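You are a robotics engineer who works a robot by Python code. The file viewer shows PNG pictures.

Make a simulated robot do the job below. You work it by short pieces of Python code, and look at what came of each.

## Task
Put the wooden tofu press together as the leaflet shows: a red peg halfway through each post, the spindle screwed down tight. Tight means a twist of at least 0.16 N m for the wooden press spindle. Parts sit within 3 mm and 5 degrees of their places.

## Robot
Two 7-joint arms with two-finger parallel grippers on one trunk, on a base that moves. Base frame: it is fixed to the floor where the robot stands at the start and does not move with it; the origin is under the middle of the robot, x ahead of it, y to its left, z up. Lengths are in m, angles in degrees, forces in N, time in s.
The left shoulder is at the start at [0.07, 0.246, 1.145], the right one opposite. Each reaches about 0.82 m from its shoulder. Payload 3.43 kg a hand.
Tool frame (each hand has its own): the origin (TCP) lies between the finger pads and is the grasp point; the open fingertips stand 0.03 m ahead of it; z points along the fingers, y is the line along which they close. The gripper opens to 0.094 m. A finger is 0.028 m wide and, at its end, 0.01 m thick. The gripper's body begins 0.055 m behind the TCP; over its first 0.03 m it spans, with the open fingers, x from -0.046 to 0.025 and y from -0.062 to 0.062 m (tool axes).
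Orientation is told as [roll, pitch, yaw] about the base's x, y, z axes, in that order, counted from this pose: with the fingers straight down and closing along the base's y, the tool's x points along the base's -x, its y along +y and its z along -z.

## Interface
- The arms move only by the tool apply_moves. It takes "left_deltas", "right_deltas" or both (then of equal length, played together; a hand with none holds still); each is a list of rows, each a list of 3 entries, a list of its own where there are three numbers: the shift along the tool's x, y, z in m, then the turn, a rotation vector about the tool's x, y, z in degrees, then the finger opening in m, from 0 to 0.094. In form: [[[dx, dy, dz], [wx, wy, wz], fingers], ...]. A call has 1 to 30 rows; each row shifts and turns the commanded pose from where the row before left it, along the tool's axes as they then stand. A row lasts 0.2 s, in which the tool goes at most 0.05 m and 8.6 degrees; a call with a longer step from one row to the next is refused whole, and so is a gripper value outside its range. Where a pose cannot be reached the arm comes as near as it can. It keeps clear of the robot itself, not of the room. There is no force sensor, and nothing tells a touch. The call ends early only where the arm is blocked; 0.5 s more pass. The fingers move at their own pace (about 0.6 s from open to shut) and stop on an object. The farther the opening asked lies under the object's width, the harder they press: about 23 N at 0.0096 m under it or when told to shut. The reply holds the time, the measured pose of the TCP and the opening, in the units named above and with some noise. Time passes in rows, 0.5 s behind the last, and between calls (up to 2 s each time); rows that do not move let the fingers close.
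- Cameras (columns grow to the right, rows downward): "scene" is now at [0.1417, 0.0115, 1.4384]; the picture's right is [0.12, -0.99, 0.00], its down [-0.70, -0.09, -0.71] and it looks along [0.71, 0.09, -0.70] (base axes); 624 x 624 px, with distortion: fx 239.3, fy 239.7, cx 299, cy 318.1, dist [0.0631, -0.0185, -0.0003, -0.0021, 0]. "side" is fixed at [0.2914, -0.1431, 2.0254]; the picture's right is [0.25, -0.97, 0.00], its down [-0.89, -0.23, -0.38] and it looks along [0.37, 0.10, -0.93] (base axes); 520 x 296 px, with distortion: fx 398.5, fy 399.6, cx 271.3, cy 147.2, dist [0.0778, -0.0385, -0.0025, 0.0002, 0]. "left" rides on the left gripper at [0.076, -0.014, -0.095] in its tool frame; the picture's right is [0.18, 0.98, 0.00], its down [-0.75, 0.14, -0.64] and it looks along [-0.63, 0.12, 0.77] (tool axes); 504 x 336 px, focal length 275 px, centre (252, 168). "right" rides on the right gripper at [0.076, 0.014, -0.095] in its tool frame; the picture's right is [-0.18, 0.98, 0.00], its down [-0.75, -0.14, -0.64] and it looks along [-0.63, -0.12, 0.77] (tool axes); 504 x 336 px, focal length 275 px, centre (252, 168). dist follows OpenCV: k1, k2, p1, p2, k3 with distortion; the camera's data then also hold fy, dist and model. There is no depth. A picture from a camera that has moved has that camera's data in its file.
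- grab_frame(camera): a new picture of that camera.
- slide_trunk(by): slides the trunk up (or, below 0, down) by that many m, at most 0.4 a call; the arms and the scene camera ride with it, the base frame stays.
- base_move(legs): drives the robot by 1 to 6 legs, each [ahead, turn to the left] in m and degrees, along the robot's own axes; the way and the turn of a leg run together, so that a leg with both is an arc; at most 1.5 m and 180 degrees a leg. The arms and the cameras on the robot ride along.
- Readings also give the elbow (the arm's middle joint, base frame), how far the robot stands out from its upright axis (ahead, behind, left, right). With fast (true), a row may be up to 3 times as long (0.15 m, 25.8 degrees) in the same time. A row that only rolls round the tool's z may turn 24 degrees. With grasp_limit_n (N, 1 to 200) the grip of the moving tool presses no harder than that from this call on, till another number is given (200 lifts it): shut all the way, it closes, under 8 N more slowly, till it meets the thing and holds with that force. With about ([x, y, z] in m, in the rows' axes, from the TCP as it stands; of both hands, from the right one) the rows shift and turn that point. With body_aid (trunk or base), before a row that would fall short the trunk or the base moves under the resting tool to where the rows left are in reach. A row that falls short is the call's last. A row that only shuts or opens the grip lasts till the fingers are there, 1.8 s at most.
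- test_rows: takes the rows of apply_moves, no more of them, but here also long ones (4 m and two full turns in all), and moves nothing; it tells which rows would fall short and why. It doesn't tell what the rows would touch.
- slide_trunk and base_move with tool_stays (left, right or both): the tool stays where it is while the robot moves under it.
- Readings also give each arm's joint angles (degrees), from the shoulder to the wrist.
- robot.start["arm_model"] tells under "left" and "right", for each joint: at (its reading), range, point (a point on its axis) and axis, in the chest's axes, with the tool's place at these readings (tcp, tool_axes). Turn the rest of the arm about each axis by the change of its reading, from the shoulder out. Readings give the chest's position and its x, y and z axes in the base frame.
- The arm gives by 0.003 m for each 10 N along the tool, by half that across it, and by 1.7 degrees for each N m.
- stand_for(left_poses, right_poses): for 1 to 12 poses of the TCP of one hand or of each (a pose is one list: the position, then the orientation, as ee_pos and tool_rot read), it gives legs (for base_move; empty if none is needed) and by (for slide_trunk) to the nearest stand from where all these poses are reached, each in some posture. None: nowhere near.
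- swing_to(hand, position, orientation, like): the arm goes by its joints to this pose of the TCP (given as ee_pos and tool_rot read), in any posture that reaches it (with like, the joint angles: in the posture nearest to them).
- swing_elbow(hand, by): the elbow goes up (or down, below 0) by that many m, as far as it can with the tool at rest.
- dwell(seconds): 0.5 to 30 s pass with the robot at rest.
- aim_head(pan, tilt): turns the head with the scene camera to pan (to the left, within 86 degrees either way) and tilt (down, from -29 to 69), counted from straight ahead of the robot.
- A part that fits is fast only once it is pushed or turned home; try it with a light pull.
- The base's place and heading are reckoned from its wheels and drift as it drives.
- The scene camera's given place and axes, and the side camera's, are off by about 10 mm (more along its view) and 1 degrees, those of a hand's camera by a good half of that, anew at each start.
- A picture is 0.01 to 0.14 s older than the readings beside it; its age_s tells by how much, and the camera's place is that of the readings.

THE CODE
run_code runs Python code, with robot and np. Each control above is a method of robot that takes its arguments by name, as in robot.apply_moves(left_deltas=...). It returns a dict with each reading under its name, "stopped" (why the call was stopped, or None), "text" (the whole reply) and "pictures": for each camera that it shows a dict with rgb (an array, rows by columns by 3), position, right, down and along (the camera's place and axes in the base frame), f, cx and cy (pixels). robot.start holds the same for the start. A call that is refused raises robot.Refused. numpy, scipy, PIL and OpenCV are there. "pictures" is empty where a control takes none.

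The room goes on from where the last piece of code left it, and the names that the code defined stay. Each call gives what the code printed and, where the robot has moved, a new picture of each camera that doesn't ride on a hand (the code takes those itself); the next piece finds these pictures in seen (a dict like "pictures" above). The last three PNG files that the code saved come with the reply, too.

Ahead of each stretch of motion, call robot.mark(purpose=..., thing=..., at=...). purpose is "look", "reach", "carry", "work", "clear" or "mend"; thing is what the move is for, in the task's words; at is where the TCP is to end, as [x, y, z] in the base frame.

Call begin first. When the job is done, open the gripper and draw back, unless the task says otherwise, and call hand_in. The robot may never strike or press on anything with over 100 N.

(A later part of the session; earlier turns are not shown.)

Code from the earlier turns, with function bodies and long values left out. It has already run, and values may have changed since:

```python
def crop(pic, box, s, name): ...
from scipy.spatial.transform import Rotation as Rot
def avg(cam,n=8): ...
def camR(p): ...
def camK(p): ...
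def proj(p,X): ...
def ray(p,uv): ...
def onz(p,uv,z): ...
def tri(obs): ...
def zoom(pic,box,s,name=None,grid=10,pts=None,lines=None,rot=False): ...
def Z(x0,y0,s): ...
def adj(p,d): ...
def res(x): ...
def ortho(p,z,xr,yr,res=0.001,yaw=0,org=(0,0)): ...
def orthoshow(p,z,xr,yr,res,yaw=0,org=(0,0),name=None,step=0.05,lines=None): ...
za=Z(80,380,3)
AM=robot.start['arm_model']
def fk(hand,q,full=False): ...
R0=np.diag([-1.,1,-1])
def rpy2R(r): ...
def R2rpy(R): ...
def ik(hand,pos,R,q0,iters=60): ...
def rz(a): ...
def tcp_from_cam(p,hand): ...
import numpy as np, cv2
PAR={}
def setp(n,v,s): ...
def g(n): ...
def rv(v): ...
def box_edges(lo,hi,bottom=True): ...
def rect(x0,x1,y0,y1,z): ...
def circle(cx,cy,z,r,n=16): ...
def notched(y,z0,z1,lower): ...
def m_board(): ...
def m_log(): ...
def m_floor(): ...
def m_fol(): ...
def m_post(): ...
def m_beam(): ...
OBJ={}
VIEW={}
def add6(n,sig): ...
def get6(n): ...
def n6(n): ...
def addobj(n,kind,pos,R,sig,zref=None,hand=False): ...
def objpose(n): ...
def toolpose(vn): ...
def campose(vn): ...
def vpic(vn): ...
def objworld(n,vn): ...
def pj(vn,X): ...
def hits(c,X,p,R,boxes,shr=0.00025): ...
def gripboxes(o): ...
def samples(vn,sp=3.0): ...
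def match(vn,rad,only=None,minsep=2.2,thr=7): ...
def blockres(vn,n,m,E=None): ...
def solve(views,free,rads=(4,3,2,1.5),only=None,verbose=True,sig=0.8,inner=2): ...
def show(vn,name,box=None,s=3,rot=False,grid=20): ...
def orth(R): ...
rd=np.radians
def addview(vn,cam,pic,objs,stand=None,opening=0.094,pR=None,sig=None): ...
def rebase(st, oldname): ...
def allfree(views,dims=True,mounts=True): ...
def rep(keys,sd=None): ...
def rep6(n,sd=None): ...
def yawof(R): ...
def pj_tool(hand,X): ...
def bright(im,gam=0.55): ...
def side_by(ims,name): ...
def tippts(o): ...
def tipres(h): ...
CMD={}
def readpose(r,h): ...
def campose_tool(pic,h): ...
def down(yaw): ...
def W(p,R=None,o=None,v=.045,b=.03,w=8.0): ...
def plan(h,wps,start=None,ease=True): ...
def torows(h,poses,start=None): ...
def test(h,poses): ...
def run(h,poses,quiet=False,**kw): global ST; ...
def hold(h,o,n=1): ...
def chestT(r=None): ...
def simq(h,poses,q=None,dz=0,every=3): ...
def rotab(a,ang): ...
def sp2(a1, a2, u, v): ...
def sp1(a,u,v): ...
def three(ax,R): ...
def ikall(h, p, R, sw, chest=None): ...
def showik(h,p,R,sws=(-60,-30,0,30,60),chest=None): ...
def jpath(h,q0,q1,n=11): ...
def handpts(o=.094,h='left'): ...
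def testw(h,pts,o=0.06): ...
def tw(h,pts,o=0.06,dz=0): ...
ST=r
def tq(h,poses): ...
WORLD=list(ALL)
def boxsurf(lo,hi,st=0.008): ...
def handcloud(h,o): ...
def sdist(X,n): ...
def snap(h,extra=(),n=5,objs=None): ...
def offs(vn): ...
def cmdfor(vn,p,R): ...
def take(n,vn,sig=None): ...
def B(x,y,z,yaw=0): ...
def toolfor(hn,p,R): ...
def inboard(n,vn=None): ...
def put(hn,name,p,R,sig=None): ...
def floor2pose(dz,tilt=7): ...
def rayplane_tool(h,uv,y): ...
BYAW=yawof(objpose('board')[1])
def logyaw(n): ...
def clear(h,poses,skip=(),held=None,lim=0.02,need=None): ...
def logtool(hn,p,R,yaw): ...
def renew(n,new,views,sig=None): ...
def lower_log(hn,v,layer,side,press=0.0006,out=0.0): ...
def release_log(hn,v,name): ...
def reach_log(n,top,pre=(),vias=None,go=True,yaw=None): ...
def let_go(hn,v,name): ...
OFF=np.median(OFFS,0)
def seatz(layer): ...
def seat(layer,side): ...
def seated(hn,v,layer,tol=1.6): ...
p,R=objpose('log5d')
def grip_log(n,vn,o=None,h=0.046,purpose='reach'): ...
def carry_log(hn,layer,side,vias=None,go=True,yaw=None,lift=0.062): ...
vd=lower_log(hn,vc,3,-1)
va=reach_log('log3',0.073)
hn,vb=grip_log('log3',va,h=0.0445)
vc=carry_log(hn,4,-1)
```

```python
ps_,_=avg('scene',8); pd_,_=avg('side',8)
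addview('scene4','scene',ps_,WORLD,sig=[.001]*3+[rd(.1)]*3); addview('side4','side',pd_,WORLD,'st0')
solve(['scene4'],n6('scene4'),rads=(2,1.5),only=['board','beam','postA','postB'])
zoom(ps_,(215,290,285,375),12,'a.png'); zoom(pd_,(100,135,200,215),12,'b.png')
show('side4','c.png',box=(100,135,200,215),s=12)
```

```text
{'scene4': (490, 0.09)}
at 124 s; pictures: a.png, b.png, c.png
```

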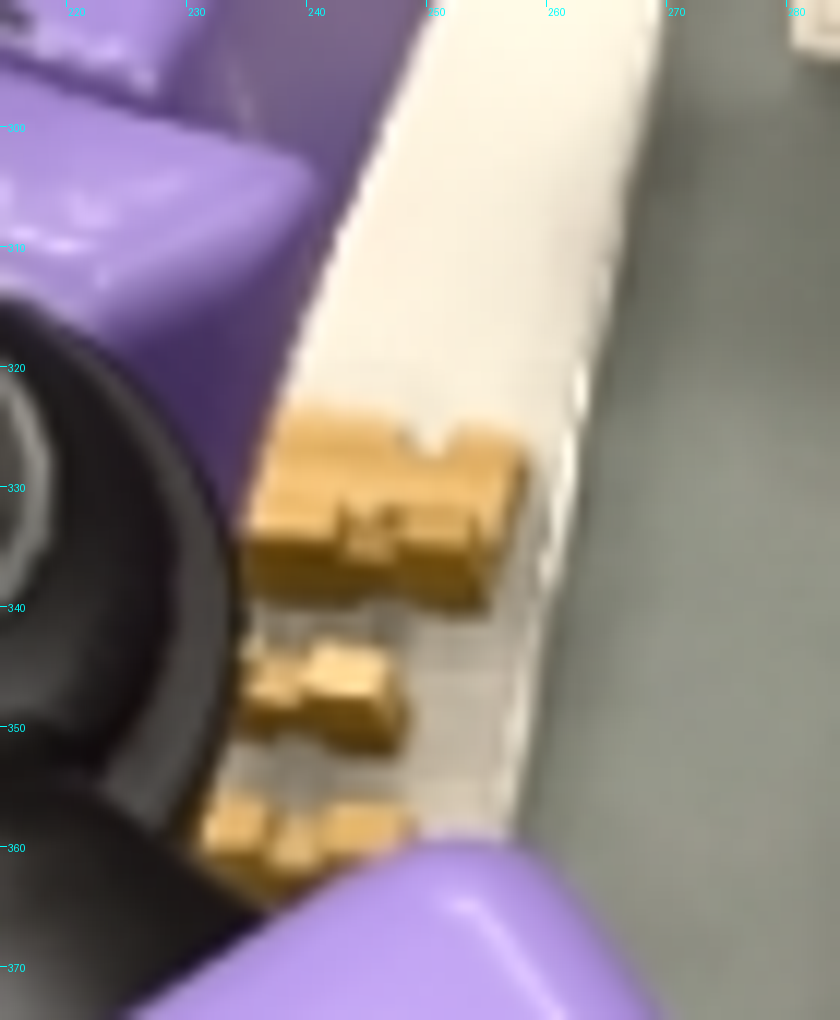

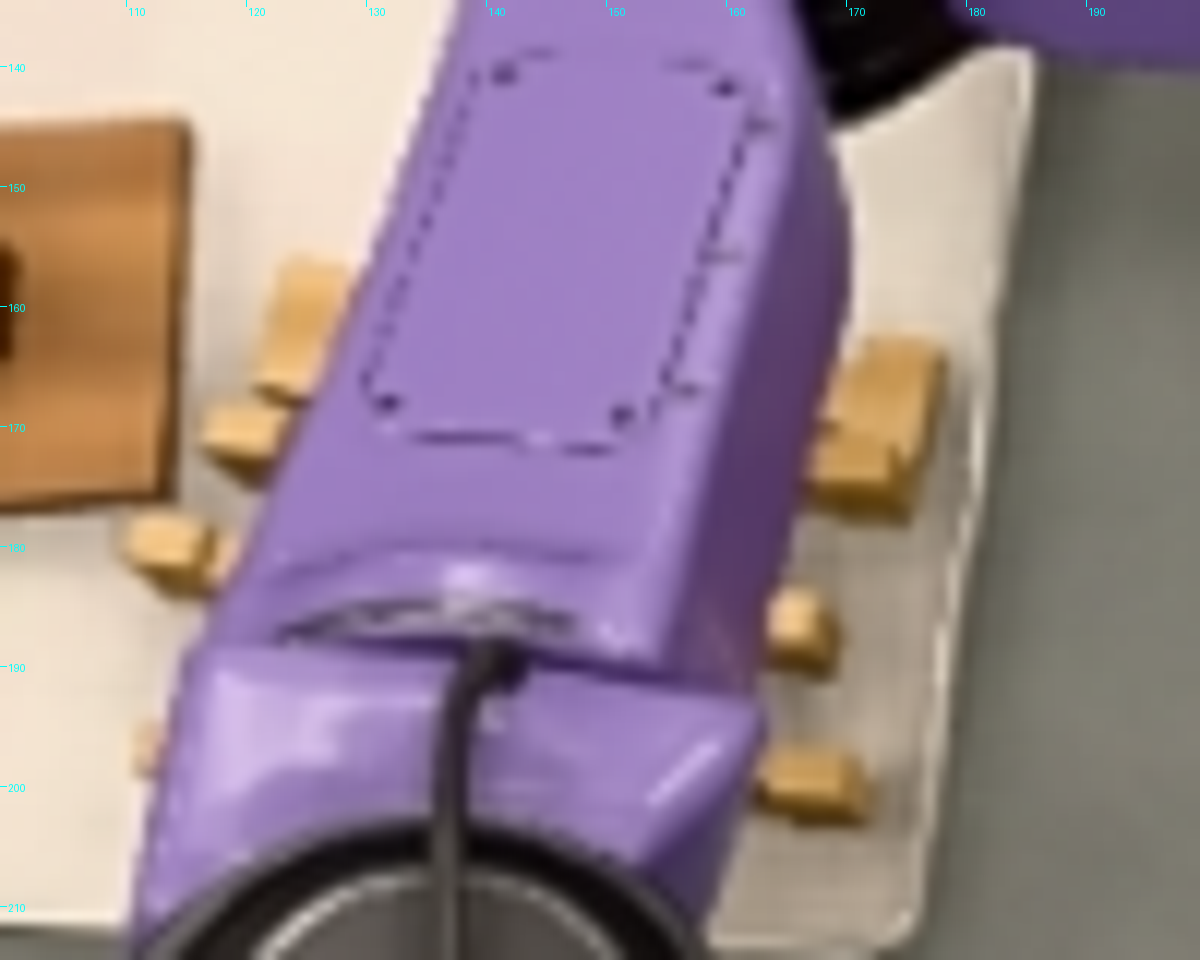

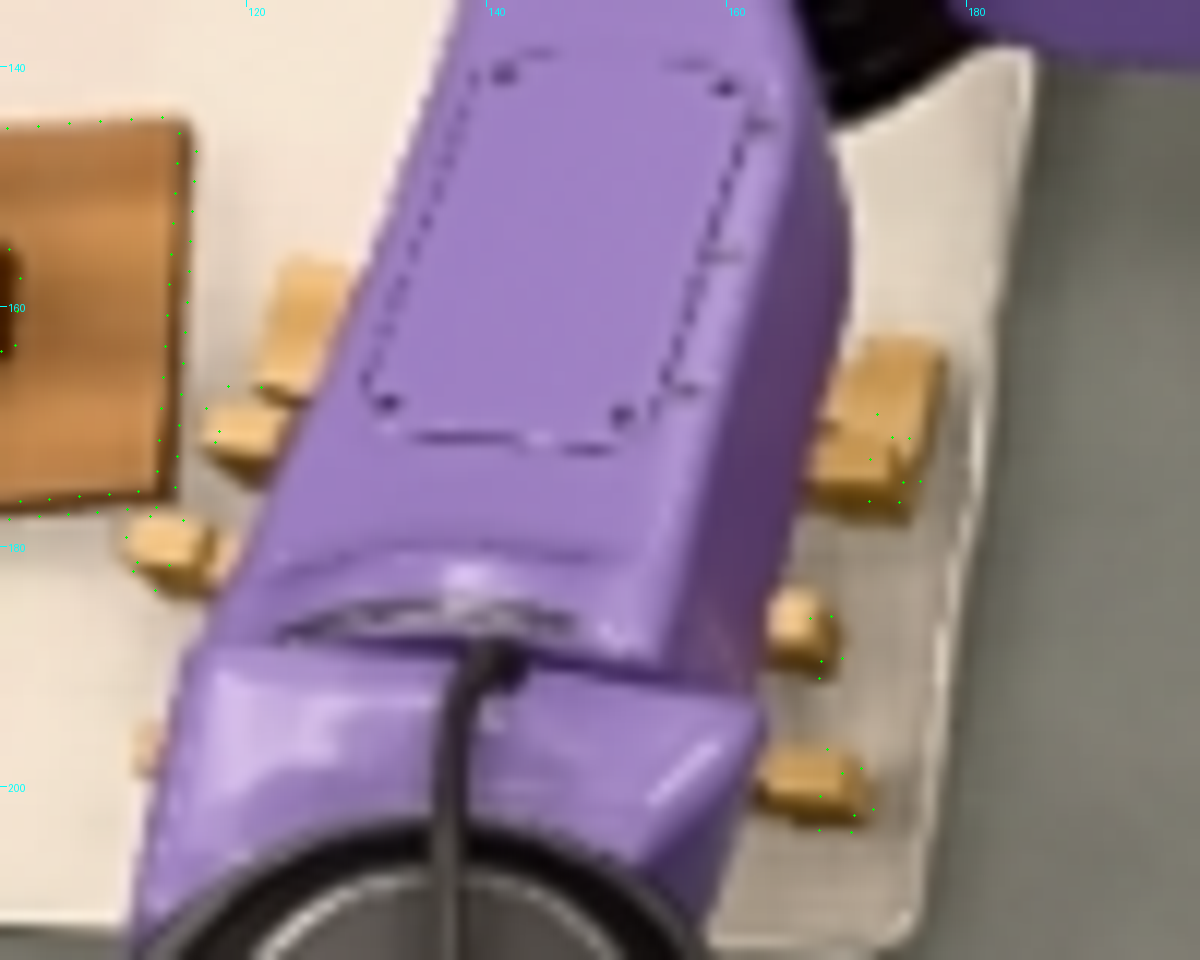

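```python
z2=Z(100,135,12)
Q=onz(vpic('side4'),[z2(280,257),z2(945,345),z2(253,385)],0.836); print(Q,np.linalg.norm(Q[0]-Q[1]),np.linalg.norm(Q[0]-Q[2]))
x=(Q[0]-Q[1]); x/=np.linalg.norm(x); zl=np.cross([0,0,1.],x)   # log height axis points to the robot
addobj('log3d','log',(Q[0]+Q[1])/2-[0,0,0.006],np.c_[x,np.cross(zl,x),zl],[.005,.005,.001,rd(1),rd(1),rd(3)]); WORLD.append('log3d')
print(OBJ['log3d']['pos'],OBJ['log3d']['R'])
renew('log2','log2b',['scene4','side4'],sig=[.005,.005,0,0,0,rd(3)]); OBJ['log2b']['pos'][0]-=0.004
for vn in ['scene4','side4']: VIEW[vn]['objs'].append('log3d')
p,R=objpose('log2b'); hov=np.array([p[0],p[1],0.906])-OFF; c0=CMD['left'][0]
ps=plan('left',[W([0.645,0.0,0.975],down(45),.026,b=.08),W([0.62,0.17,0.965],down(88),b=.1),W([hov[0],hov[1],0.92],down(103),b=.03),W(hov,v=.025)])
clear('left',ps,lim=.02,need=8); t_=tq('left',ps); print(t_); assert t_.startswith('every')
robot.mark(purpose='reach',thing='log',at=[float(x) for x in hov])
run('left',ps); va=snap('left'); VIEW[va]['skip']=['log3d','log2b']; solve([va],n6(va),rads=(4,3,2)); print(offs(va)[0]*1000); show(va,'b.png')
```

```text
[[0.6088 0.4108 0.836 ]
 [0.6321 0.2356 0.836 ]
 [0.5739 0.4032 0.836 ]] 0.17674109788564063 0.035694133950139706
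[0.6204 0.3232 0.83  ] [[-0.1319 -0.     -0.9913]
 [ 0.9913  0.     -0.1319]
 [ 0.     -1.      0.    ]]
clearance {'hand/log1': (18.9, 14), 'hand/log2b': (18.2, 14)}
every row is in reach
t 127.6 left [0.5759 0.3179 0.9052] err mm [ 1.4  2.  -1.1] deg [ 0.   0.  -0.3] open 0.0257 q [49.2, 135.9, 80.5, 133.1, 72.8, 49.3, -58.5] chest z 1.2256 
l_38 reading-cmd [ 1.4  2.  -1.1] cam-cmd [-0.3  1.9 -0.3] [ 0.05  0.04 -0.31]
{'l_38': (433, 0.14)}
[-0.1207  1.7972 -0.1454]
at 128 s; pictures: scene, side, b.png
```

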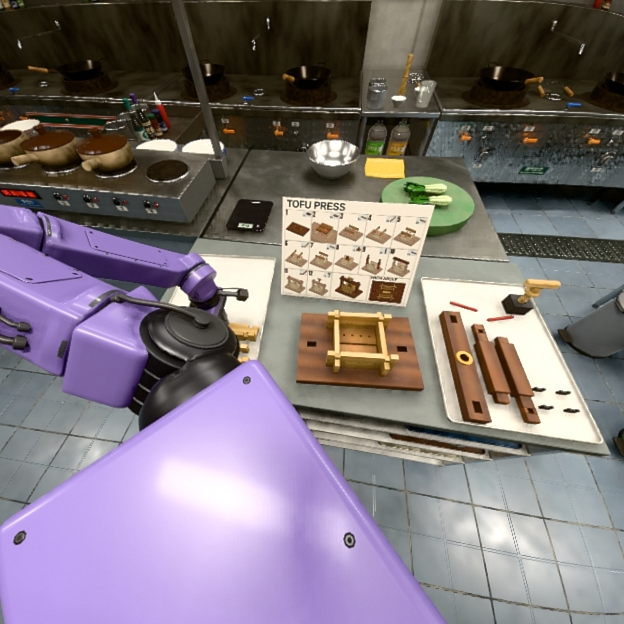

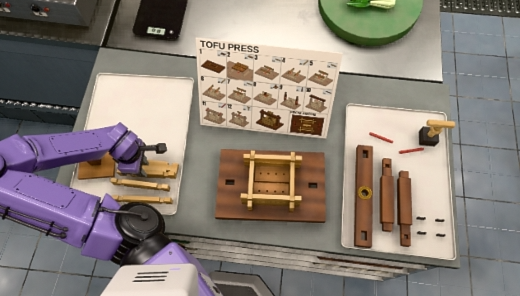

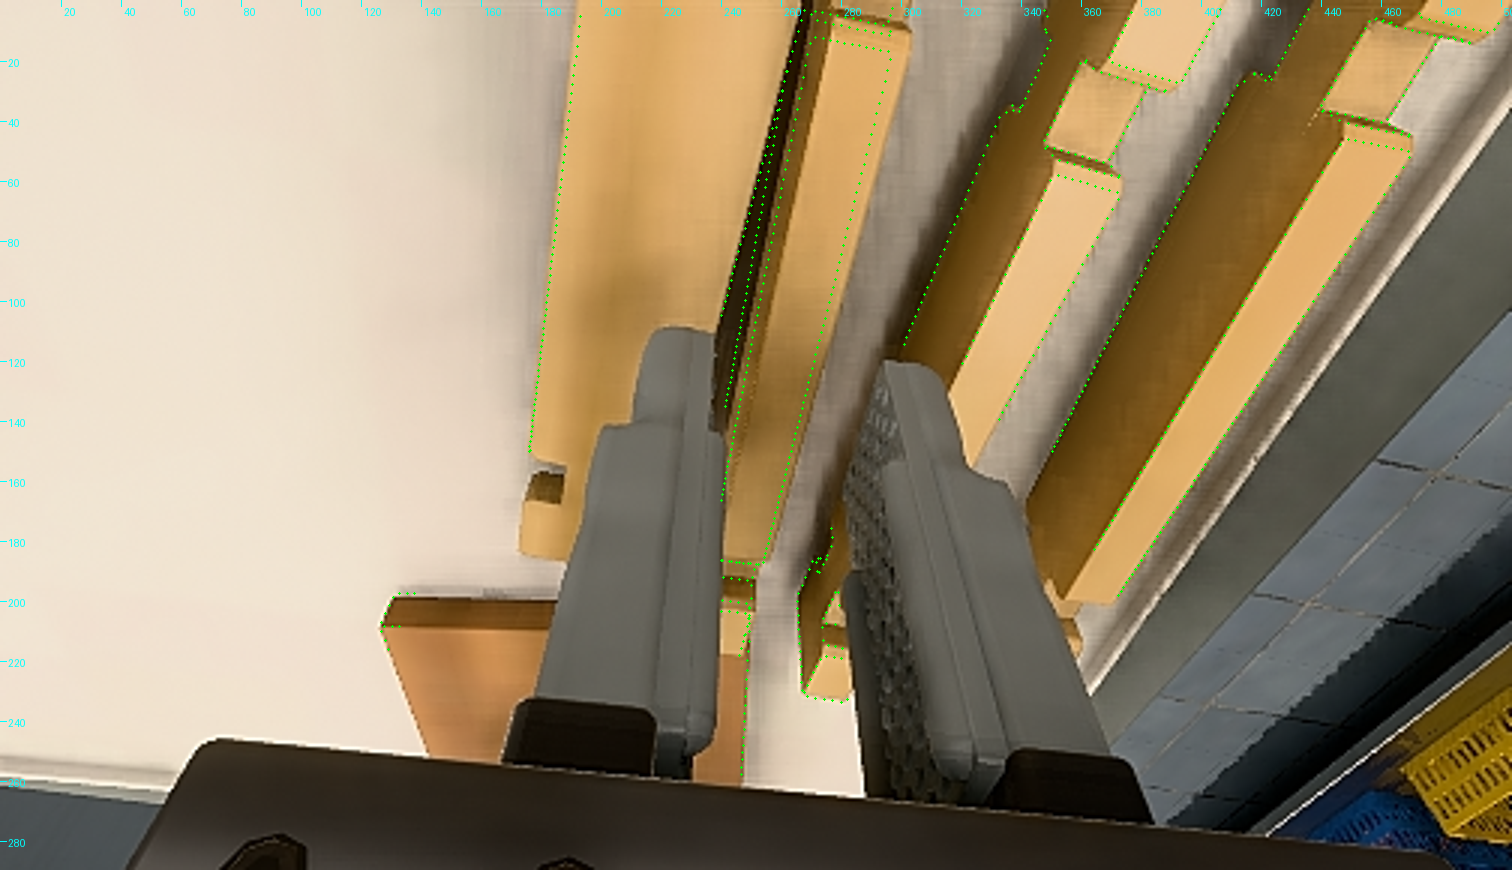

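```python
VIEW[va]['skip']=[]; PAR['log2b.x']-=0.002; PAR['log2b.c']-=rd(0.8)
solve([va],n6('log2b')+n6('log3d'),rads=(4,3,2,1.5),only=['log2b','log3d'])
for n in ['log2b','log3d']: p,R=objpose(n); print(n,p,yawof(R))
show(va,'a.png',box=(140,0,340,240),s=5)
print(offs(va)[0])
```

```text
{'l_38': (301, 0.16)}
log2b [0.573  0.3153 0.8238] 102.18742966678572
log3d [0.6208 0.3232 0.8305] 97.88668797437161
[-0.0001  0.0018 -0.0001]
at 128 s; pictures: a.png
```

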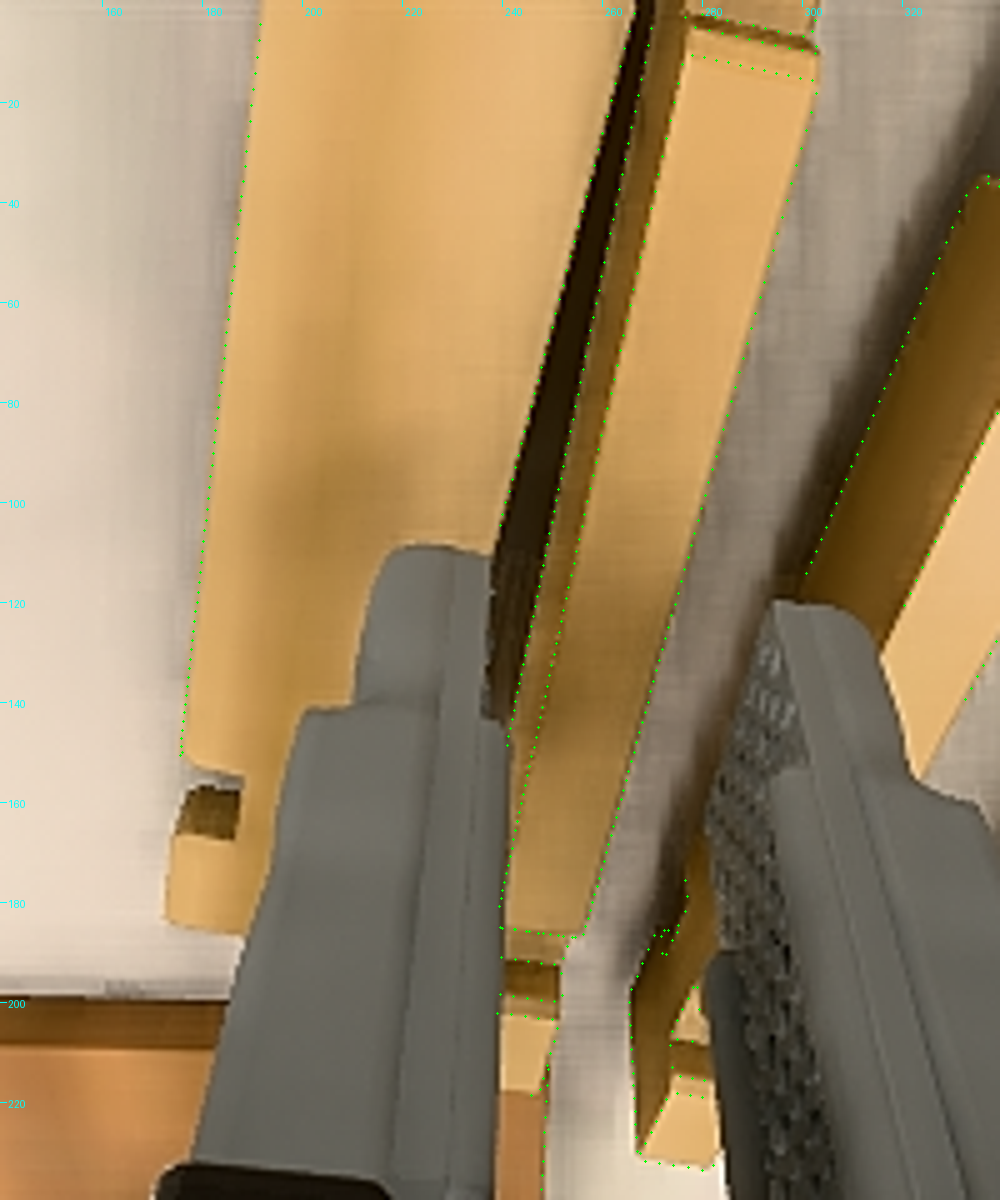

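```python
def lift(h,dz,thing,lo,v=.02,purpose='carry',held=None):
    c0=CMD[h][0]; ps=plan(h,[W(c0+[0,0,dz],v=v)]); t_=tq(h,ps); assert t_.startswith('every'),t_
    robot.mark(purpose=purpose,thing=thing,at=[float(x) for x in c0+[0,0,dz]])
    run(h,ps); assert ST[h+'_opening']>lo,thing+' lost'
def carry_log(hn,layer,side,vias=None,go=True,yaw=None,up=0.055):
    yaw=yaw if yaw is not None else (BYAW+90 if layer%2 else BYAW)
    p,R=seat(layer,side); tp,tR,_=logtool(hn,p+[0,0,0.018+0.006],R,yaw); tp=tp-OFF
    if up: lift('left',up,'log',0.008)
    c0=CMD['left'][0]; y0=R2rpy(CMD['left'][1])[2]; zt=max(tp[2]+0.022,0.93)
    vias=vias or [(max(0.62,min(c0[0]+0.02,0.67)),0.16)]
    wp=[]
    for i,q in enumerate(vias): wp.append(W([*q,zt],down(y0+(yaw-y0)*(i+1)/(len(vias)+1)*.9),v=.036,b=.1))
    wp+=[W([tp[0],tp[1],zt],tR,v=.04,b=.02),W(tp,v=.02)]
    ps=plan('left',wp); clear('left',ps,held=hn,lim=.015,need=3); t_=tq('left',ps); print(len(ps),t_); assert t_.startswith('every')
    if not go: return
    robot.mark(purpose='carry',thing='log',at=[float(x) for x in tp])
    run('left',ps); print('elbow',ST['left_elbow'])
    assert ST['left_opening']>0.008,'log lost'
    v=snap('left',[hn]); solve([v],n6(v),rads=(4,3),verbose=False); solve([v],n6(v)+n6(hn),rads=(2,1.5)); rep6(hn)
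    print('off',offs(v)[0]*1000,'log in board frame',inboard(hn,v)); return v
hn,vb=grip_log('log2b',va,h=0.047); show(vb,'a.png',s=2)
vc=carry_log(hn,4,-1); show(vc,'b.png')
```

```text
clearance {'hand/log1': (3.7, 3), 'hand/log2b': (6.2, 1), 'hand/log3d': (4.4, 3)}
t 129.5 left [0.5746 0.3149 0.8708] err mm [ 1.7  0.9 -0.2] deg [ 0.12 -0.08  0.01] open 0.0115 q [50.4, 129.9, 75.2, 130.0, 67.2, 45.5, -52.6] chest z 1.2256 
l_39 reading-cmd [ 1.7  0.9 -0.2] cam-cmd [0.9 0.4 1.8] [ 0.09  0.04 -0.04]
{'l_39': (526, 0.21)}
log2b_h [ 0.1  0.6 47.6]
log2b_h [0.28 0.03 0.37] [ 0.05 -0.08  0.15] 
off [0.6382 1.4217 0.3441]
t 130.9 left [0.5738 0.3166 0.9253] err mm [ 0.9  2.6 -0.7] deg [ 0.12 -0.08  0.01] open 0.0115 q [48.5, 139.5, 84.0, 135.4, 75.6, 51.7, -61.7] chest z 1.2242 
clearance {'load/L3f': (7.0, 14), 'load/L3n': (5.8, 14)}
15 every row is in reach
t 134.5 left [ 0.6574 -0.1256  0.9762] err mm [ 0.1 -0.1  0.1] deg [-0.25 -0.02 -0.31] open 0.0115 q [64.0, 51.9, 109.8, 110.6, 36.3, 115.6, -114.5] chest z 1.2278 
elbow [0.6299, 0.2093, 1.1467]
l_40 reading-cmd [ 0.1 -0.1  0.1] cam-cmd [-0.9  1.2  0.2] [-0.18 -0.   -0.19]
{'l_40': (886, 0.21)}
log2b_h [0.17 0.06 0.37] [ 0.11 -0.25  0.04] 
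off [-1.0018  0.307   0.5502] log in board frame (array([ -1.3, -61.4,  79.9]), array([-0.26, -0.07, -0.12]))
at 134 s; pictures: scene, side, a.png, b.png
```

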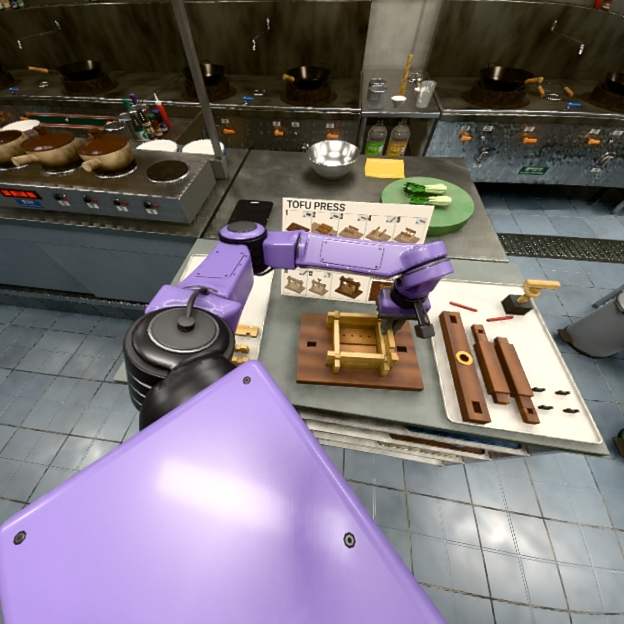

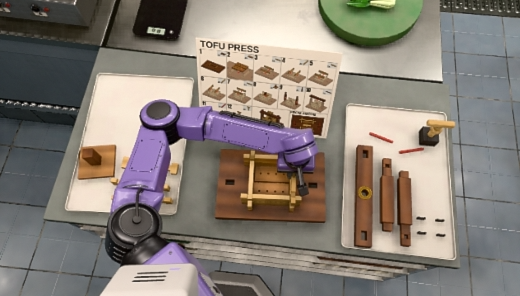

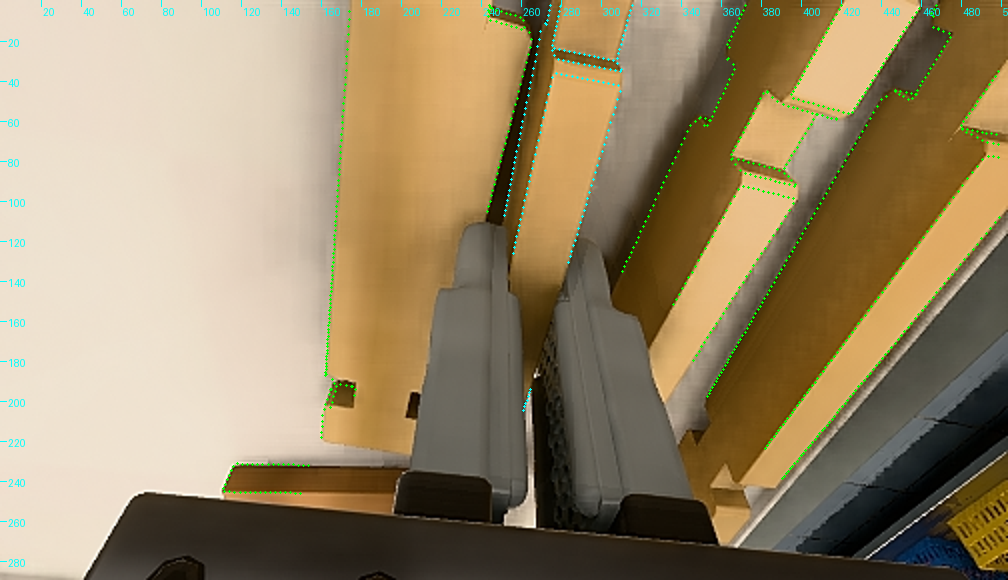

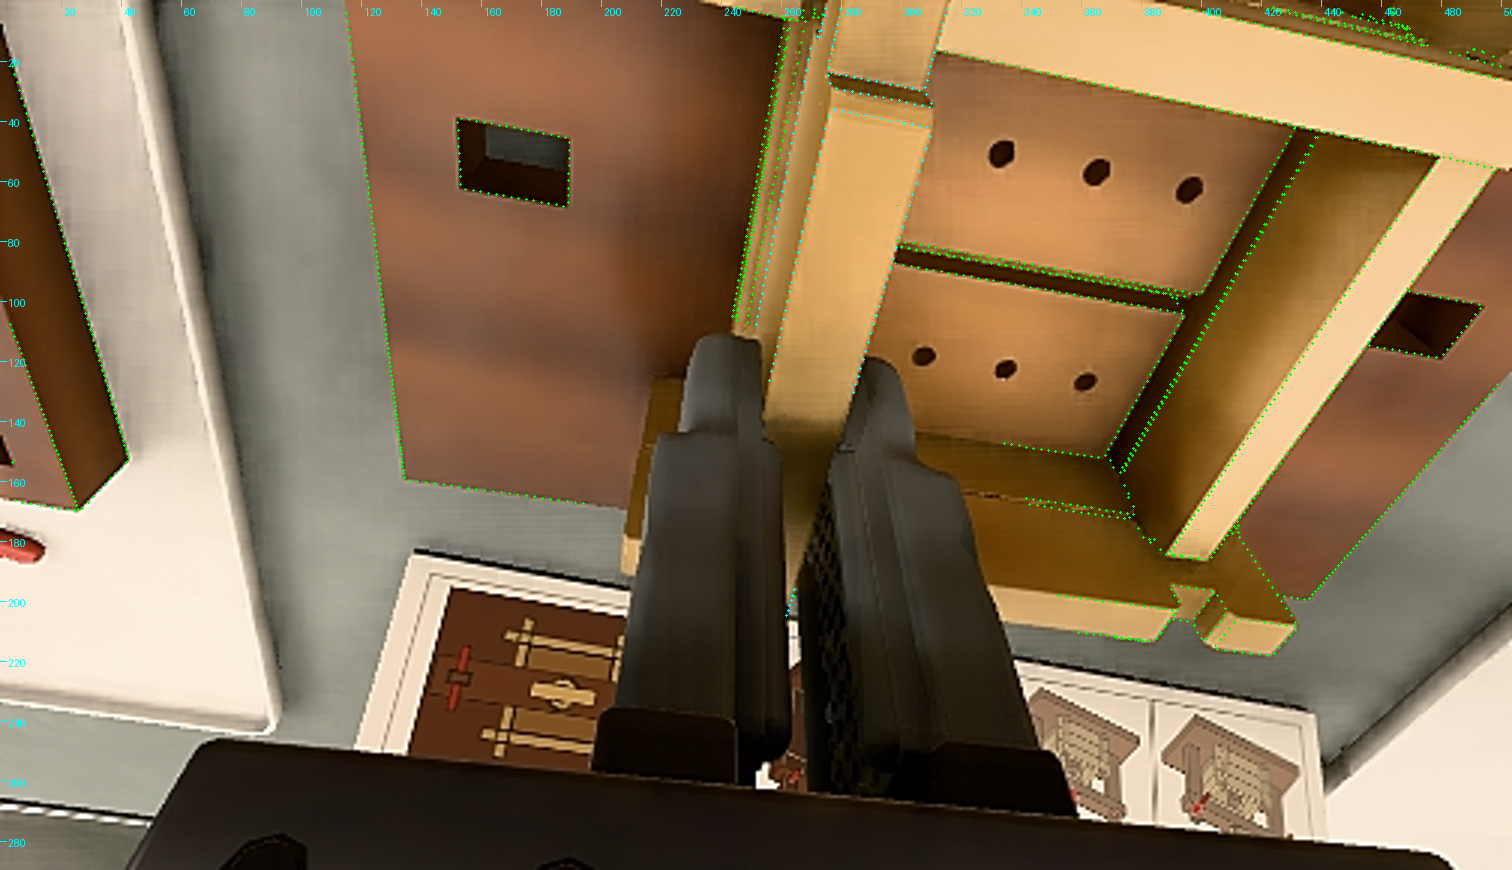

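```python
vd=lower_log(hn,vc,4,-1); show(vd,'a.png',s=2)
seated(hn,vd,4)
let_go(hn,vd,'L4r')
def BR(roll,yaw=0):  # tool orientation: straight down at the board's yaw, rolled about the board's x
    return objpose('board')[1]@rv([rd(roll),0,0])@rz(yaw)@R0
def Bp(x,y,z): return B(x,y,z)[0]
p,R=objpose('log3d'); cflat=p+R[:,2]*0.0178; yfl=logyaw('log3d'); print(cflat,yfl)
zl=0.0372+0.0358
path=[(CMD['left'][0]+[0,0,0.04],CMD['left'][1]),([0.63,0.17,0.975],80),([cflat[0],cflat[1],0.91],yfl),([cflat[0],cflat[1],0.856],yfl),([cflat[0],cflat[1],0.91],yfl),([0.62,0.16,0.97],55),(Bp(0,0.068,zl+0.05),BR(0)),(Bp(0,0.068,zl+0.033),BR(0)),(Bp(0,0.072,zl+0.058),BR(-5)),(Bp(0,0.115,zl+0.05),BR(-45)),(Bp(0,0.128,zl+0.008),BR(-90)),(Bp(0,0.096,zl+0.006),BR(-90)),(Bp(0,0.096,zl+0.03),BR(-90)),(Bp(0,0.085,zl+0.055),BR(-45)),(Bp(0,0.061,zl+0.055),BR(0)),(Bp(0,0.061,zl+0.028),BR(0))]
print(tw('left',path))
showik('left',Bp(0,0.096,zl+0.006),BR(-90),sws=(-150,-120,-90,-60,-30,0))
showik('left',Bp(0,0.128,zl+0.006),BR(-90),sws=(-120,-90,-60,-30,0))
```

```text
t 136.1 left [ 0.659  -0.125   0.9503] err mm [ 1.   0.3 -0.7] deg [ 0.11 -0.06 -0.22] open 0.0115 q [61.4, 51.1, 109.5, 109.1, 35.1, 113.5, -114.2] chest z 1.2225 
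l_41 reading-cmd [ 1.   0.3 -0.7] cam-cmd [-0.6  0.4  0.5] [ 0.13 -0.07 -0.18]
{'l_41': (819, 0.19)}
log2b_h [0.03 0.11 0.46] [ 0.07 -0.4   0.05] 
off [-0.2646  0.5744  1.068 ] log in board frame (array([  0.5, -60.9,  55.2]), array([ 0.2 , -0.21, -0.16])) seat z 53.699999999999996
[0.6032 0.3208 0.8306] 97.88668797437161
left hand would fall short: row 11, 12, 13, 14 (row 11: joint 2, 7 at its end (1 is at the shoulder); short by 0.026 m and 26.0 degrees; another posture of the arm reaches the
   sw -150 [ -35.   -1. -147.  118.  -47.  -84.   21.] m 0 elbow [0.24 0.24 0.97]
   sw -150 [ -35.   -1. -147.  118.   85.   84.  153.] m 0 elbow [0.24 0.24 0.97]
   sw -90 [120. 131.  17. 118.   7. -46. -36.] m 16 elbow [0.37 0.41 1.1 ]
   sw -90 [120. 131.  17. 118. 163.  46. 120.] m 1 elbow [0.37 0.41 1.1 ]
   sw -60 [102. 105.  20. 118.  52. -54. -67.] m 26 elbow [0.47 0.41 1.18]
   sw -60 [ 102.  105.   20.  118. -157.   54.   84.] m 7 elbow [0.47 0.41 1.18]
   sw -30 [132.  77. -23. 118.  88. -77. -78.] m 26 elbow [0.57 0.34 1.24]
   sw -30 [ 132.   77.  -23.  118. -136.   77.   59.] m 26 elbow [0.57 0.34 1.24]
   sw 0 [ 111.   51.  -16.  118.  120. -108.  -71.] m 26 elbow [0.63 0.23 1.26]
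   sw 0 [ 111.   51.  -16.  118. -129.  108.   40.] m 26 elbow [0.63 0.23 1.26]
   sw -90 [117. 138.  22. 118.   1. -53. -27.] m 9 elbow [0.34 0.41 1.1 ]
   sw -90 [117. 138.  22. 118. 152.  53. 125.] m 9 elbow [0.34 0.41 1.1 ]
   sw -60 [ 98. 113.  25. 118.  42. -57. -59.] m 26 elbow [0.44 0.42 1.18]
   sw -30 [168.  81. -59. 118.  79. -76. -73.] m 2 elbow [0.54 0.37 1.24]
   sw -30 [ 168.   81.  -59.  118. -144.   76.   63.] m 2 elbow [0.54 0.37 1.24]
   sw -30 [-12.  99. 121. 118.  79. -76. -73.] m 26 elbow [0.54 0.37 1.24]
   sw -30 [ -12.   99.  121.  118. -144.   76.   63.] m 20 elbow [0.54 0.37 1.24]
   sw 0 [ 115.   58.  -22.  118.  111. -105.  -71.] m 26 elbow [0.62 0.27 1.26]
   sw 0 [ 115.   58.  -22.  118. -135.  105.   43.] m 26 elbow [0.62 0.27 1.26]
at 137 s; pictures: scene, side, a.png
```

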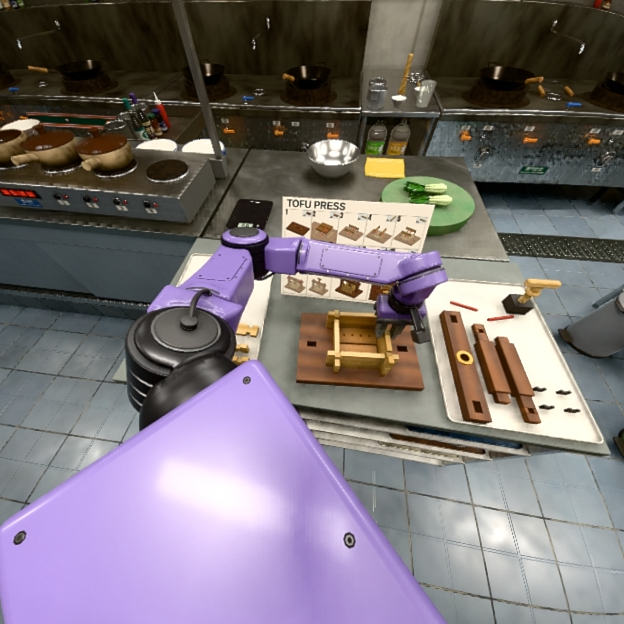

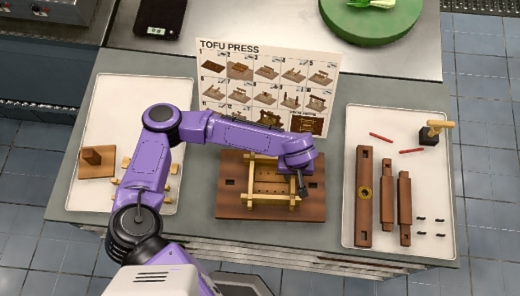

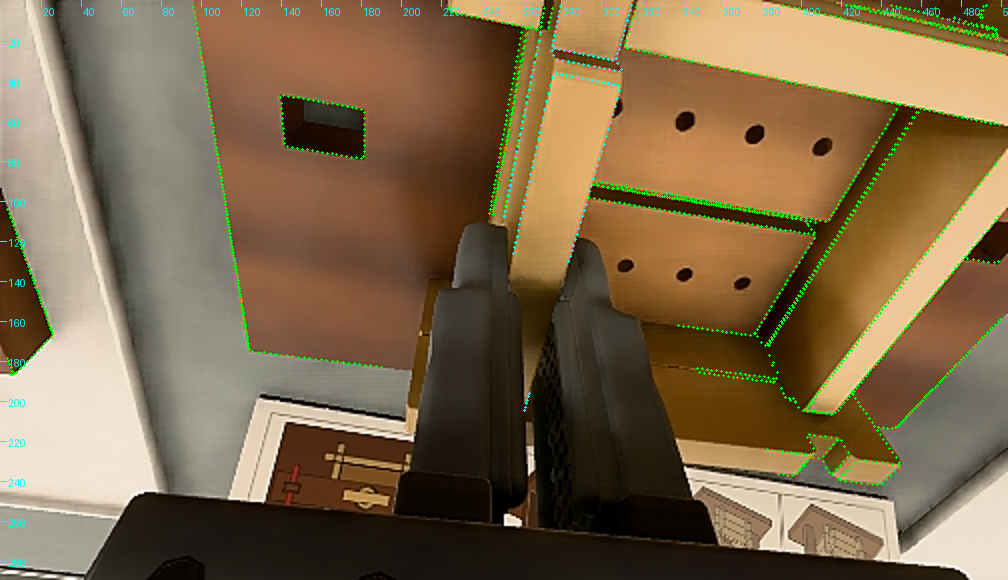

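```python
def BP(pitch,yaw=90):  # tool down at yaw, then turned about the board's y
    return objpose('board')[1]@rv([0,rd(pitch),0])@rz(yaw)@R0
zl=0.0553+0.0358
print(BP(-90)[:,2])
path=[(CMD['left'][0]+[0,0,0.04],CMD['left'][1]),([0.63,0.17,0.99],80),([cflat[0],cflat[1],0.91],yfl),([cflat[0],cflat[1],0.856],yfl),([cflat[0],cflat[1],0.91],yfl),([0.61,0.16,0.99],100),(Bp(-0.068,0,zl+0.05),BP(0)),(Bp(-0.068,0,zl+0.033),BP(0)),(Bp(-0.072,0,zl+0.058),BP(-5)),(Bp(-0.115,0,zl+0.05),BP(-45)),(Bp(-0.128,0,zl+0.008),BP(-90)),(Bp(-0.096,0,zl+0.006),BP(-90)),(Bp(-0.096,0,zl+0.03),BP(-90)),(Bp(-0.085,0,zl+0.055),BP(-45)),(Bp(-0.061,0,zl+0.055),BP(0)),(Bp(-0.061,0,zl+0.028),BP(0))]
print(tw('left',path))
showik('left',Bp(-0.096,0,zl+0.006),BP(-90),sws=(-150,-120,-90,-60,-30,0))
for n in ['log1','log0']:
    p,R=objpose(n); y=logyaw(n)
    for dz in [0,0.035]:
        print(n,dz,tw('left',[(CMD['left'][0]+[0,0,0.04],CMD['left'][1]),([0.62,0.15,0.99],80),([p[0]+.02,p[1]-0.03,0.93],y),([p[0],p[1],0.906],y),([p[0],p[1],0.869],y),([p[0],p[1],0.915],y),([0.62,0.18,0.97],60),(Bp(0,0.061,0.145),BR(0)),(Bp(0,0.061,0.1),BR(0))],dz=dz))
```

```text
[ 0.9729  0.2312 -0.    ]
every row is in reach
log1 0 every row is in reach
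log1 0.035 every row is in reach
log0 0 left hand would fall short: row 3, 4, 5, 6, 7 (row 3: joint 4 at its end (1 is at the shoulder); short by 0.144 m and 19.0 degrees; another posture of the arm reaches the last
log0 0.035 left hand would fall short: row 3, 4 (row 3: joint 4 at its end (1 is at the shoulder); short by 0.116 m and 15.0 degrees; another posture of the arm reaches the last pose; wi
at 137 s; pictures: scene, side
```

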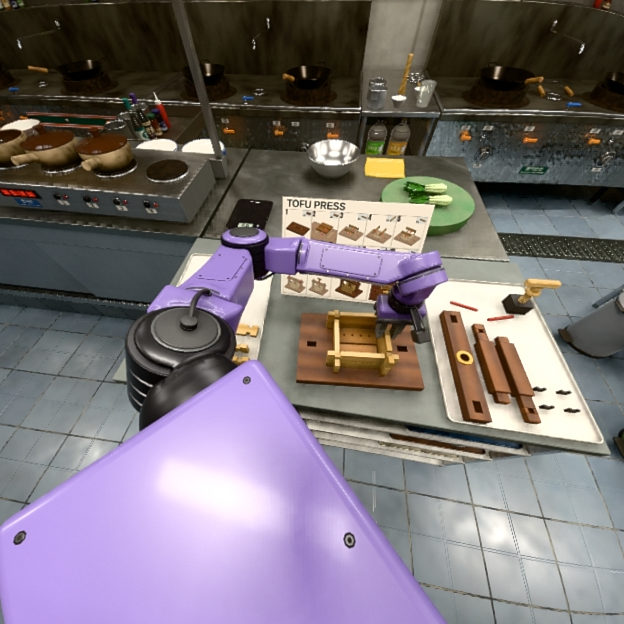

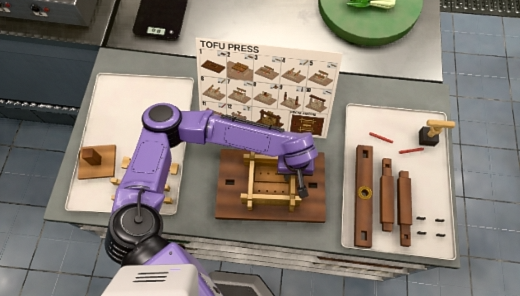

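```python
for u_ in (-0.096,-0.128):
    print(u_); showik('left',Bp(u_,0,zl+0.006),BP(-90),sws=range(-180,181,15))
c,Rc=chestT(); S_=c+Rc@np.array(AM['left']['point'][1]); Wp=Bp(-0.096-0.19,0,zl+0.006); print(S_,Wp,np.linalg.norm(S_-Wp))
for pitch in (-75,-60):
    print(pitch); showik('left',Bp(-0.096,0,zl+0.016),BP(pitch),sws=range(-180,181,30))
```

```text
-0.096
   sw -180 [ -11.   14.  128.  114.  134. -128. -141.] m 19 elbow [0.36 0.2  0.94]
   sw -180 [ -11.   14.  128.  114. -137.  128.  -52.] m 19 elbow [0.36 0.2  0.94]
   sw -165 [   1.   22.  117.  114.  161. -151. -123.] m 3 elbow [0.42 0.2  0.94]
   sw -165 [   1.   22.  117.  114. -144.  151.  -68.] m 13 elbow [0.42 0.2  0.94]
   sw 150 [ -30.   -5.  143.  114.   98.  -95. -154.] m 4 elbow [0.24 0.18 0.96]
   sw 150 [ -30.   -5.  143.  114. -139.   95.  -31.] m 4 elbow [0.24 0.18 0.96]
   sw 165 [ -21.    5.  136.  114.  115. -110. -150.] m 11 elbow [0.29 0.2  0.94]
   sw 165 [ -21.    5.  136.  114. -136.  110.  -41.] m 11 elbow [0.29 0.2  0.94]
   sw 180 [ -11.   14.  128.  114.  134. -128. -141.] m 19 elbow [0.36 0.2  0.94]
   sw 180 [ -11.   14.  128.  114. -137.  128.  -52.] m 19 elbow [0.36 0.2  0.94]
-0.128
   sw -180 [  -8.   14.  121.  113.  141. -139. -134.] m 23 elbow [0.36 0.2  0.94]
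   sw -180 [  -8.   14.  121.  113. -145.  139.  -60.] m 19 elbow [0.36 0.2  0.94]
   sw 135 [ -37.  -13.  143.  113.   85.  -90. -151.] m 4 elbow [0.19 0.16 0.99]
   sw 135 [ -37.  -13.  143.  113. -147.   90.  -24.] m 4 elbow [0.19 0.16 0.99]
   sw 150 [ -29.   -3.  138.  113.  102. -103. -150.] m 9 elbow [0.24 0.18 0.96]
   sw 150 [ -29.   -3.  138.  113. -143.  103.  -35.] m 9 elbow [0.24 0.18 0.96]
   sw 165 [ -19.    6.  130.  113.  119. -119. -145.] m 17 elbow [0.3  0.2  0.94]
   sw 165 [ -19.    6.  130.  113. -142.  119.  -46.] m 17 elbow [0.3  0.2  0.94]
   sw 180 [  -8.   14.  121.  113.  141. -139. -134.] m 23 elbow [0.36 0.2  0.94]
   sw 180 [  -8.   14.  121.  113. -145.  139.  -60.] m 19 elbow [0.36 0.2  0.94]
[0.3591 0.1431 1.2226] [ 0.3647 -0.1314  0.9459] 0.3897509704840108
-75
   sw -180 [ -11.   13.  129.  124.  150. -132. -146.] m 14 elbow [0.36 0.2  0.94]
   sw -180 [ -11.   13.  129.  124. -127.  132.  -62.] m 18 elbow [0.36 0.2  0.94]
   sw -30 [ 115.  -20.   34.  124.  -55. -123.  -43.] m 3 elbow [ 0.5  -0.1   1.31]
   sw -30 [115. -20.  34. 124.  40. 123.  52.] m 3 elbow [ 0.5  -0.1   1.31]
   sw 150 [ -30.   -7.  141.  124.  113.  -96. -166.] m 6 elbow [0.23 0.17 0.96]
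   sw 150 [ -30.   -7.  141.  124. -125.   96.  -44.] m 6 elbow [0.23 0.17 0.96]
   sw 180 [ -11.   13.  129.  124.  150. -132. -146.] m 14 elbow [0.36 0.2  0.94]
   sw 180 [ -11.   13.  129.  124. -127.  132.  -62.] m 18 elbow [0.36 0.2  0.94]
-60
   sw -180 [ -10.   11.  133.  130. -117.  138.  -72.] m 14 elbow [0.35 0.19 0.94]
   sw -60 [ 104.   10.   46.  130.  -62. -141.  -44.] m 14 elbow [0.61 0.   1.27]
   sw -60 [104.  10.  46. 130.   9. 141.  27.] m 14 elbow [0.61 0.   1.27]
   sw -30 [ 123.  -12.   38.  130.  -67. -103.  -58.] m 11 elbow [ 0.52 -0.06  1.36]
   sw -30 [123. -12.  38. 130.  49. 103.  57.] m 11 elbow [ 0.52 -0.06  1.36]
   sw 150 [ -29.  -10.  142.  130. -113.  101.  -58.] m 5 elbow [0.22 0.15 0.97]
   sw 180 [ -10.   11.  133.  130. -117.  138.  -72.] m 14 elbow [0.35 0.19 0.94]
at 137 s; pictures: none, as the robot has not moved
```

```python
TC=onz(vpic('scene0'),[za(57,94),za(1552,74)],0.8233); d=TC[0]-TC[1]; TY=np.degrees(np.arctan2(-d[0],d[1])); TN=rz(TY)[:,0]; TE=TC[0]@TN
rx,ry,rh_=ST['robot x, y, heading']; print('table yaw',TY,'edge from robot',TE-np.array([rx,ry,0])@TN)
print('low shelf',[TE-(onz(vpic('scene0'),[za(742,294)],z)[0]@TN) for z in (0.08,0.12,0.16)])
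print('base',[onz(vpic('scene0'),[za(618,458),za(779,488),za(472,601),za(909,693)],z)[:,:2].round(3).tolist() for z in (0.1,0.2)])
def standpose(v0,gap,hrel):
    p=Bp(0,v0,0); p=p+TN*(TE-gap-p@TN); return np.array([p[0],p[1],TY+hrel])
def tostand(S,p,R,dz=0):
    rx,ry,rh=ST['robot x, y, heading']; Q=rz(rh-S[2]); return Q@(np.array(p,float)-[S[0],S[1],dz])+[rx,ry,0],Q@(R if np.ndim(R) else down(R))
def twS(h,S,pts,dz=0,pre=()):
    return tw(h,list(pre)+[tostand(S,p,R,dz) for p,R in pts])
def chestS(S,dz=0): return np.array([S[0],S[1],ST['chest position'][2]+dz]),rz(S[2])
zl=0.0372+0.0358; p0,_=objpose('log0'); p1,_=objpose('log1'); pf,Rf=objpose('fol')
for v0,hrel in [(-0.08,-14),(-0.08,-5),(-0.12,-20)]:
    S2=standpose(v0,0.30,hrel); print(S2)
    pre=[(CMD['left'][0]+[0,0,0.07],CMD['left'][1])]
    flatp=[([0.62,0.17,0.99],80),([cflat[0],cflat[1],0.91],yfl),([cflat[0],cflat[1],0.856],yfl),([cflat[0],cflat[1],0.91],yfl),([0.62,0.16,0.97],55),(Bp(0,0.068,zl+0.05),BR(0)),(Bp(0,0.068,zl+0.033),BR(0)),(Bp(0,0.072,zl+0.058),BR(-5)),(Bp(0,0.115,zl+0.05),BR(-45)),(Bp(0,0.128,zl+0.008),BR(-90)),(Bp(0,0.096,zl+0.006),BR(-90)),(Bp(0,0.096,zl+0.03),BR(-90)),(Bp(0,0.085,zl+0.055),BR(-45)),(Bp(0,0.061,zl+0.055),BR(0)),(Bp(0,0.061,zl+0.028),BR(0))]
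    print(' flat',twS('left',S2,flatp,pre=pre))
    print(' log0',twS('left',S2,[([0.58,0.15,1.0],90),([p0[0],p0[1],0.906],103),([p0[0],p0[1],0.869],103),([p0[0],p0[1],0.92],103),([0.62,0.16,1.0],103),(Bp(.061,0,0.165),103),(Bp(.061,0,0.12),103),(Bp(-.061,0,0.165),103)],pre=pre))
    print(' fol',twS('left',S2,[([0.58,0.15,1.0],90),([pf[0],pf[1],0.96],110),([pf[0],pf[1],0.91],110),([pf[0],pf[1],0.96],110),([0.62,0.16,1.07],103),(Bp(0,0,0.21),103),(Bp(0,0,0.1),103)],pre=pre))
    showik('left',Bp(0,0.096,zl+0.006),BR(-90),sws=(-120,-90,-60),chest=chestS(S2))
```

```text
table yaw 8.837217575446362 edge from robot 0.29097775204224574
low shelf [np.float64(-0.007950415512696374), np.float64(0.0007392843205442645), np.float64(0.00942898415378468)]
base [[[0.257, 0.106], [0.26, -0.108], [0.109, 0.257], [0.114, -0.258]], [[0.25, 0.1], [0.253, -0.098], [0.113, 0.239], [0.118, -0.237]]]
[ 0.1821 -0.2177 -5.1628]
 flat left hand would fall short: row 11, 12, 13, 14 (row 11: joint 7 at its end (1 is at the shoulder); short by 0.045 m and 48.0 degrees; another posture of the arm reaches the la
 log0 every row is in reach
 fol every row is in reach
   sw -120 [161. 137.   5.  96. -19. -85.  13.] m 9 elbow [0.25 0.22 1.01]
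   sw -120 [161. 137.   5.  96. 112.  85. 144.] m 9 elbow [0.25 0.22 1.01]
   sw -90 [166. 114. -17.  96.   7. -73. -11.] m 4 elbow [0.29 0.28 1.09]
   sw -90 [166. 114. -17.  96. 146.  73. 128.] m 4 elbow [0.29 0.28 1.09]
   sw -60 [ 62.  79.  70.  96.  40. -74. -34.] m 48 elbow [0.36 0.29 1.18]
[ 0.1821 -0.2177  3.8372]
 flat left hand would fall short: row 11, 12, 13, 14 (row 11: joint 7 at its end (1 is at the shoulder); short by 0.042 m and 44.0 degrees; another posture of the arm reaches the la
 log0 every row is in reach
 fol every row is in reach
   sw -90 [ 24.  64. 124.  90.  10. -72. -12.] m 23 elbow [0.29 0.29 1.09]
   sw -90 [ 24.  64. 124.  90. 150.  72. 129.] m 14 elbow [0.29 0.29 1.09]
   sw -60 [ 76.  64.  56.  90.  44. -74. -33.] m 54 elbow [0.36 0.29 1.17]
[  0.1882  -0.2571 -11.1628]
 flat left hand would fall short: row 10, 11, 12, 13, 14 (row 10: joint 7 at its end (1 is at the shoulder); short by 0.011 m and 10.0 degrees; another posture of the arm reaches th
 log0 every row is in reach
 fol every row is in reach
   sw -120 [151. 143.  23.  94. -15. -98.  18.] m 4 elbow [0.26 0.17 1.01]
   sw -120 [151. 143.  23.  94. 105.  98. 139.] m 4 elbow [0.26 0.17 1.01]
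   sw -90 [140. 121.  12.  94.   6. -84.  -5.] m 26 elbow [0.29 0.23 1.09]
   sw -90 [140. 121.  12.  94. 138.  84. 127.] m 26 elbow [0.29 0.23 1.09]
   sw -60 [134.  98.  -1.  94.  35. -82. -27.] m 36 elbow [0.35 0.25 1.17]
at 137 s; pictures: scene, side
```

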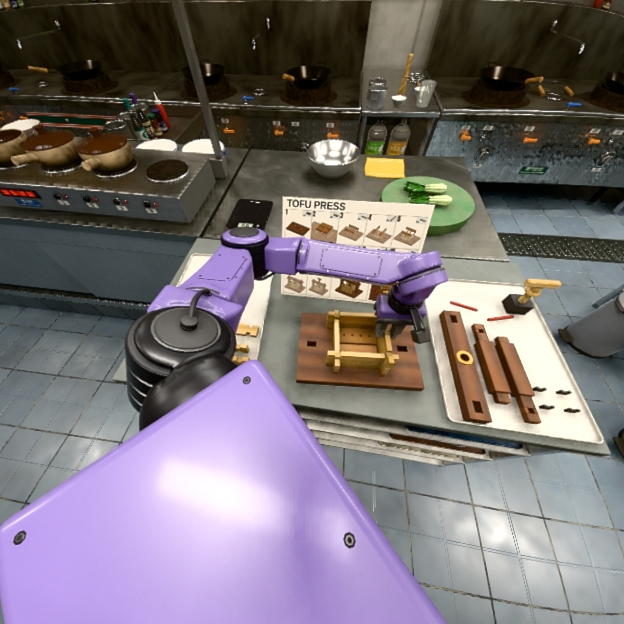

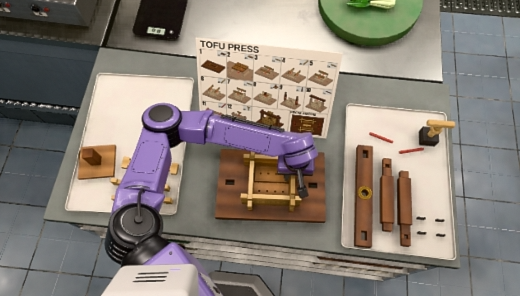

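```python
def flatpath(Y=180):
    return [([0.62,0.17,0.99],80),([cflat[0],cflat[1],0.91],yfl),([cflat[0],cflat[1],0.856],yfl),([cflat[0],cflat[1],0.91],yfl),([0.62,0.16,0.97],150),(Bp(0,0.068,zl+0.05),BR(0,Y)),(Bp(0,0.068,zl+0.033),BR(0,Y)),(Bp(0,0.072,zl+0.058),BR(-5,Y)),(Bp(0,0.115,zl+0.05),BR(-45,Y)),(Bp(0,0.128,zl+0.008),BR(-90,Y)),(Bp(0,0.096,zl+0.006),BR(-90,Y)),(Bp(0,0.096,zl+0.03),BR(-90,Y)),(Bp(0,0.085,zl+0.055),BR(-45,Y)),(Bp(0,0.061,zl+0.055),BR(0,Y)),(Bp(0,0.061,zl+0.028),BR(0,Y)),(Bp(0,0.07,zl+0.08),BR(0,Y)),([0.58,0.15,0.99],130),([p1[0],p1[1],0.906],98),([p1[0],p1[1],0.869],98)]
pre=[(CMD['left'][0]+[0,0,0.04],CMD['left'][1])]
print('here',tw('left',pre+flatpath()))
for v0,hrel in [(-0.08,-14),(-0.08,-5),(-0.11,-14),(-0.12,-20)]:
    S2=standpose(v0,0.30,hrel); print(v0,hrel,twS('left',S2,flatpath(),pre=pre))
```

```text
here left hand would fall short: row 18, 19, 20 (row 18: joint 4 at its end (1 is at the shoulder); short by 0.068 m and 28.0 degrees; another posture of the arm reaches the last p
-0.08 -14 every row is in reach
-0.08 -5 every row is in reach
-0.11 -14 every row is in reach
-0.12 -20 every row is in reach
at 137 s; pictures: scene, side
```

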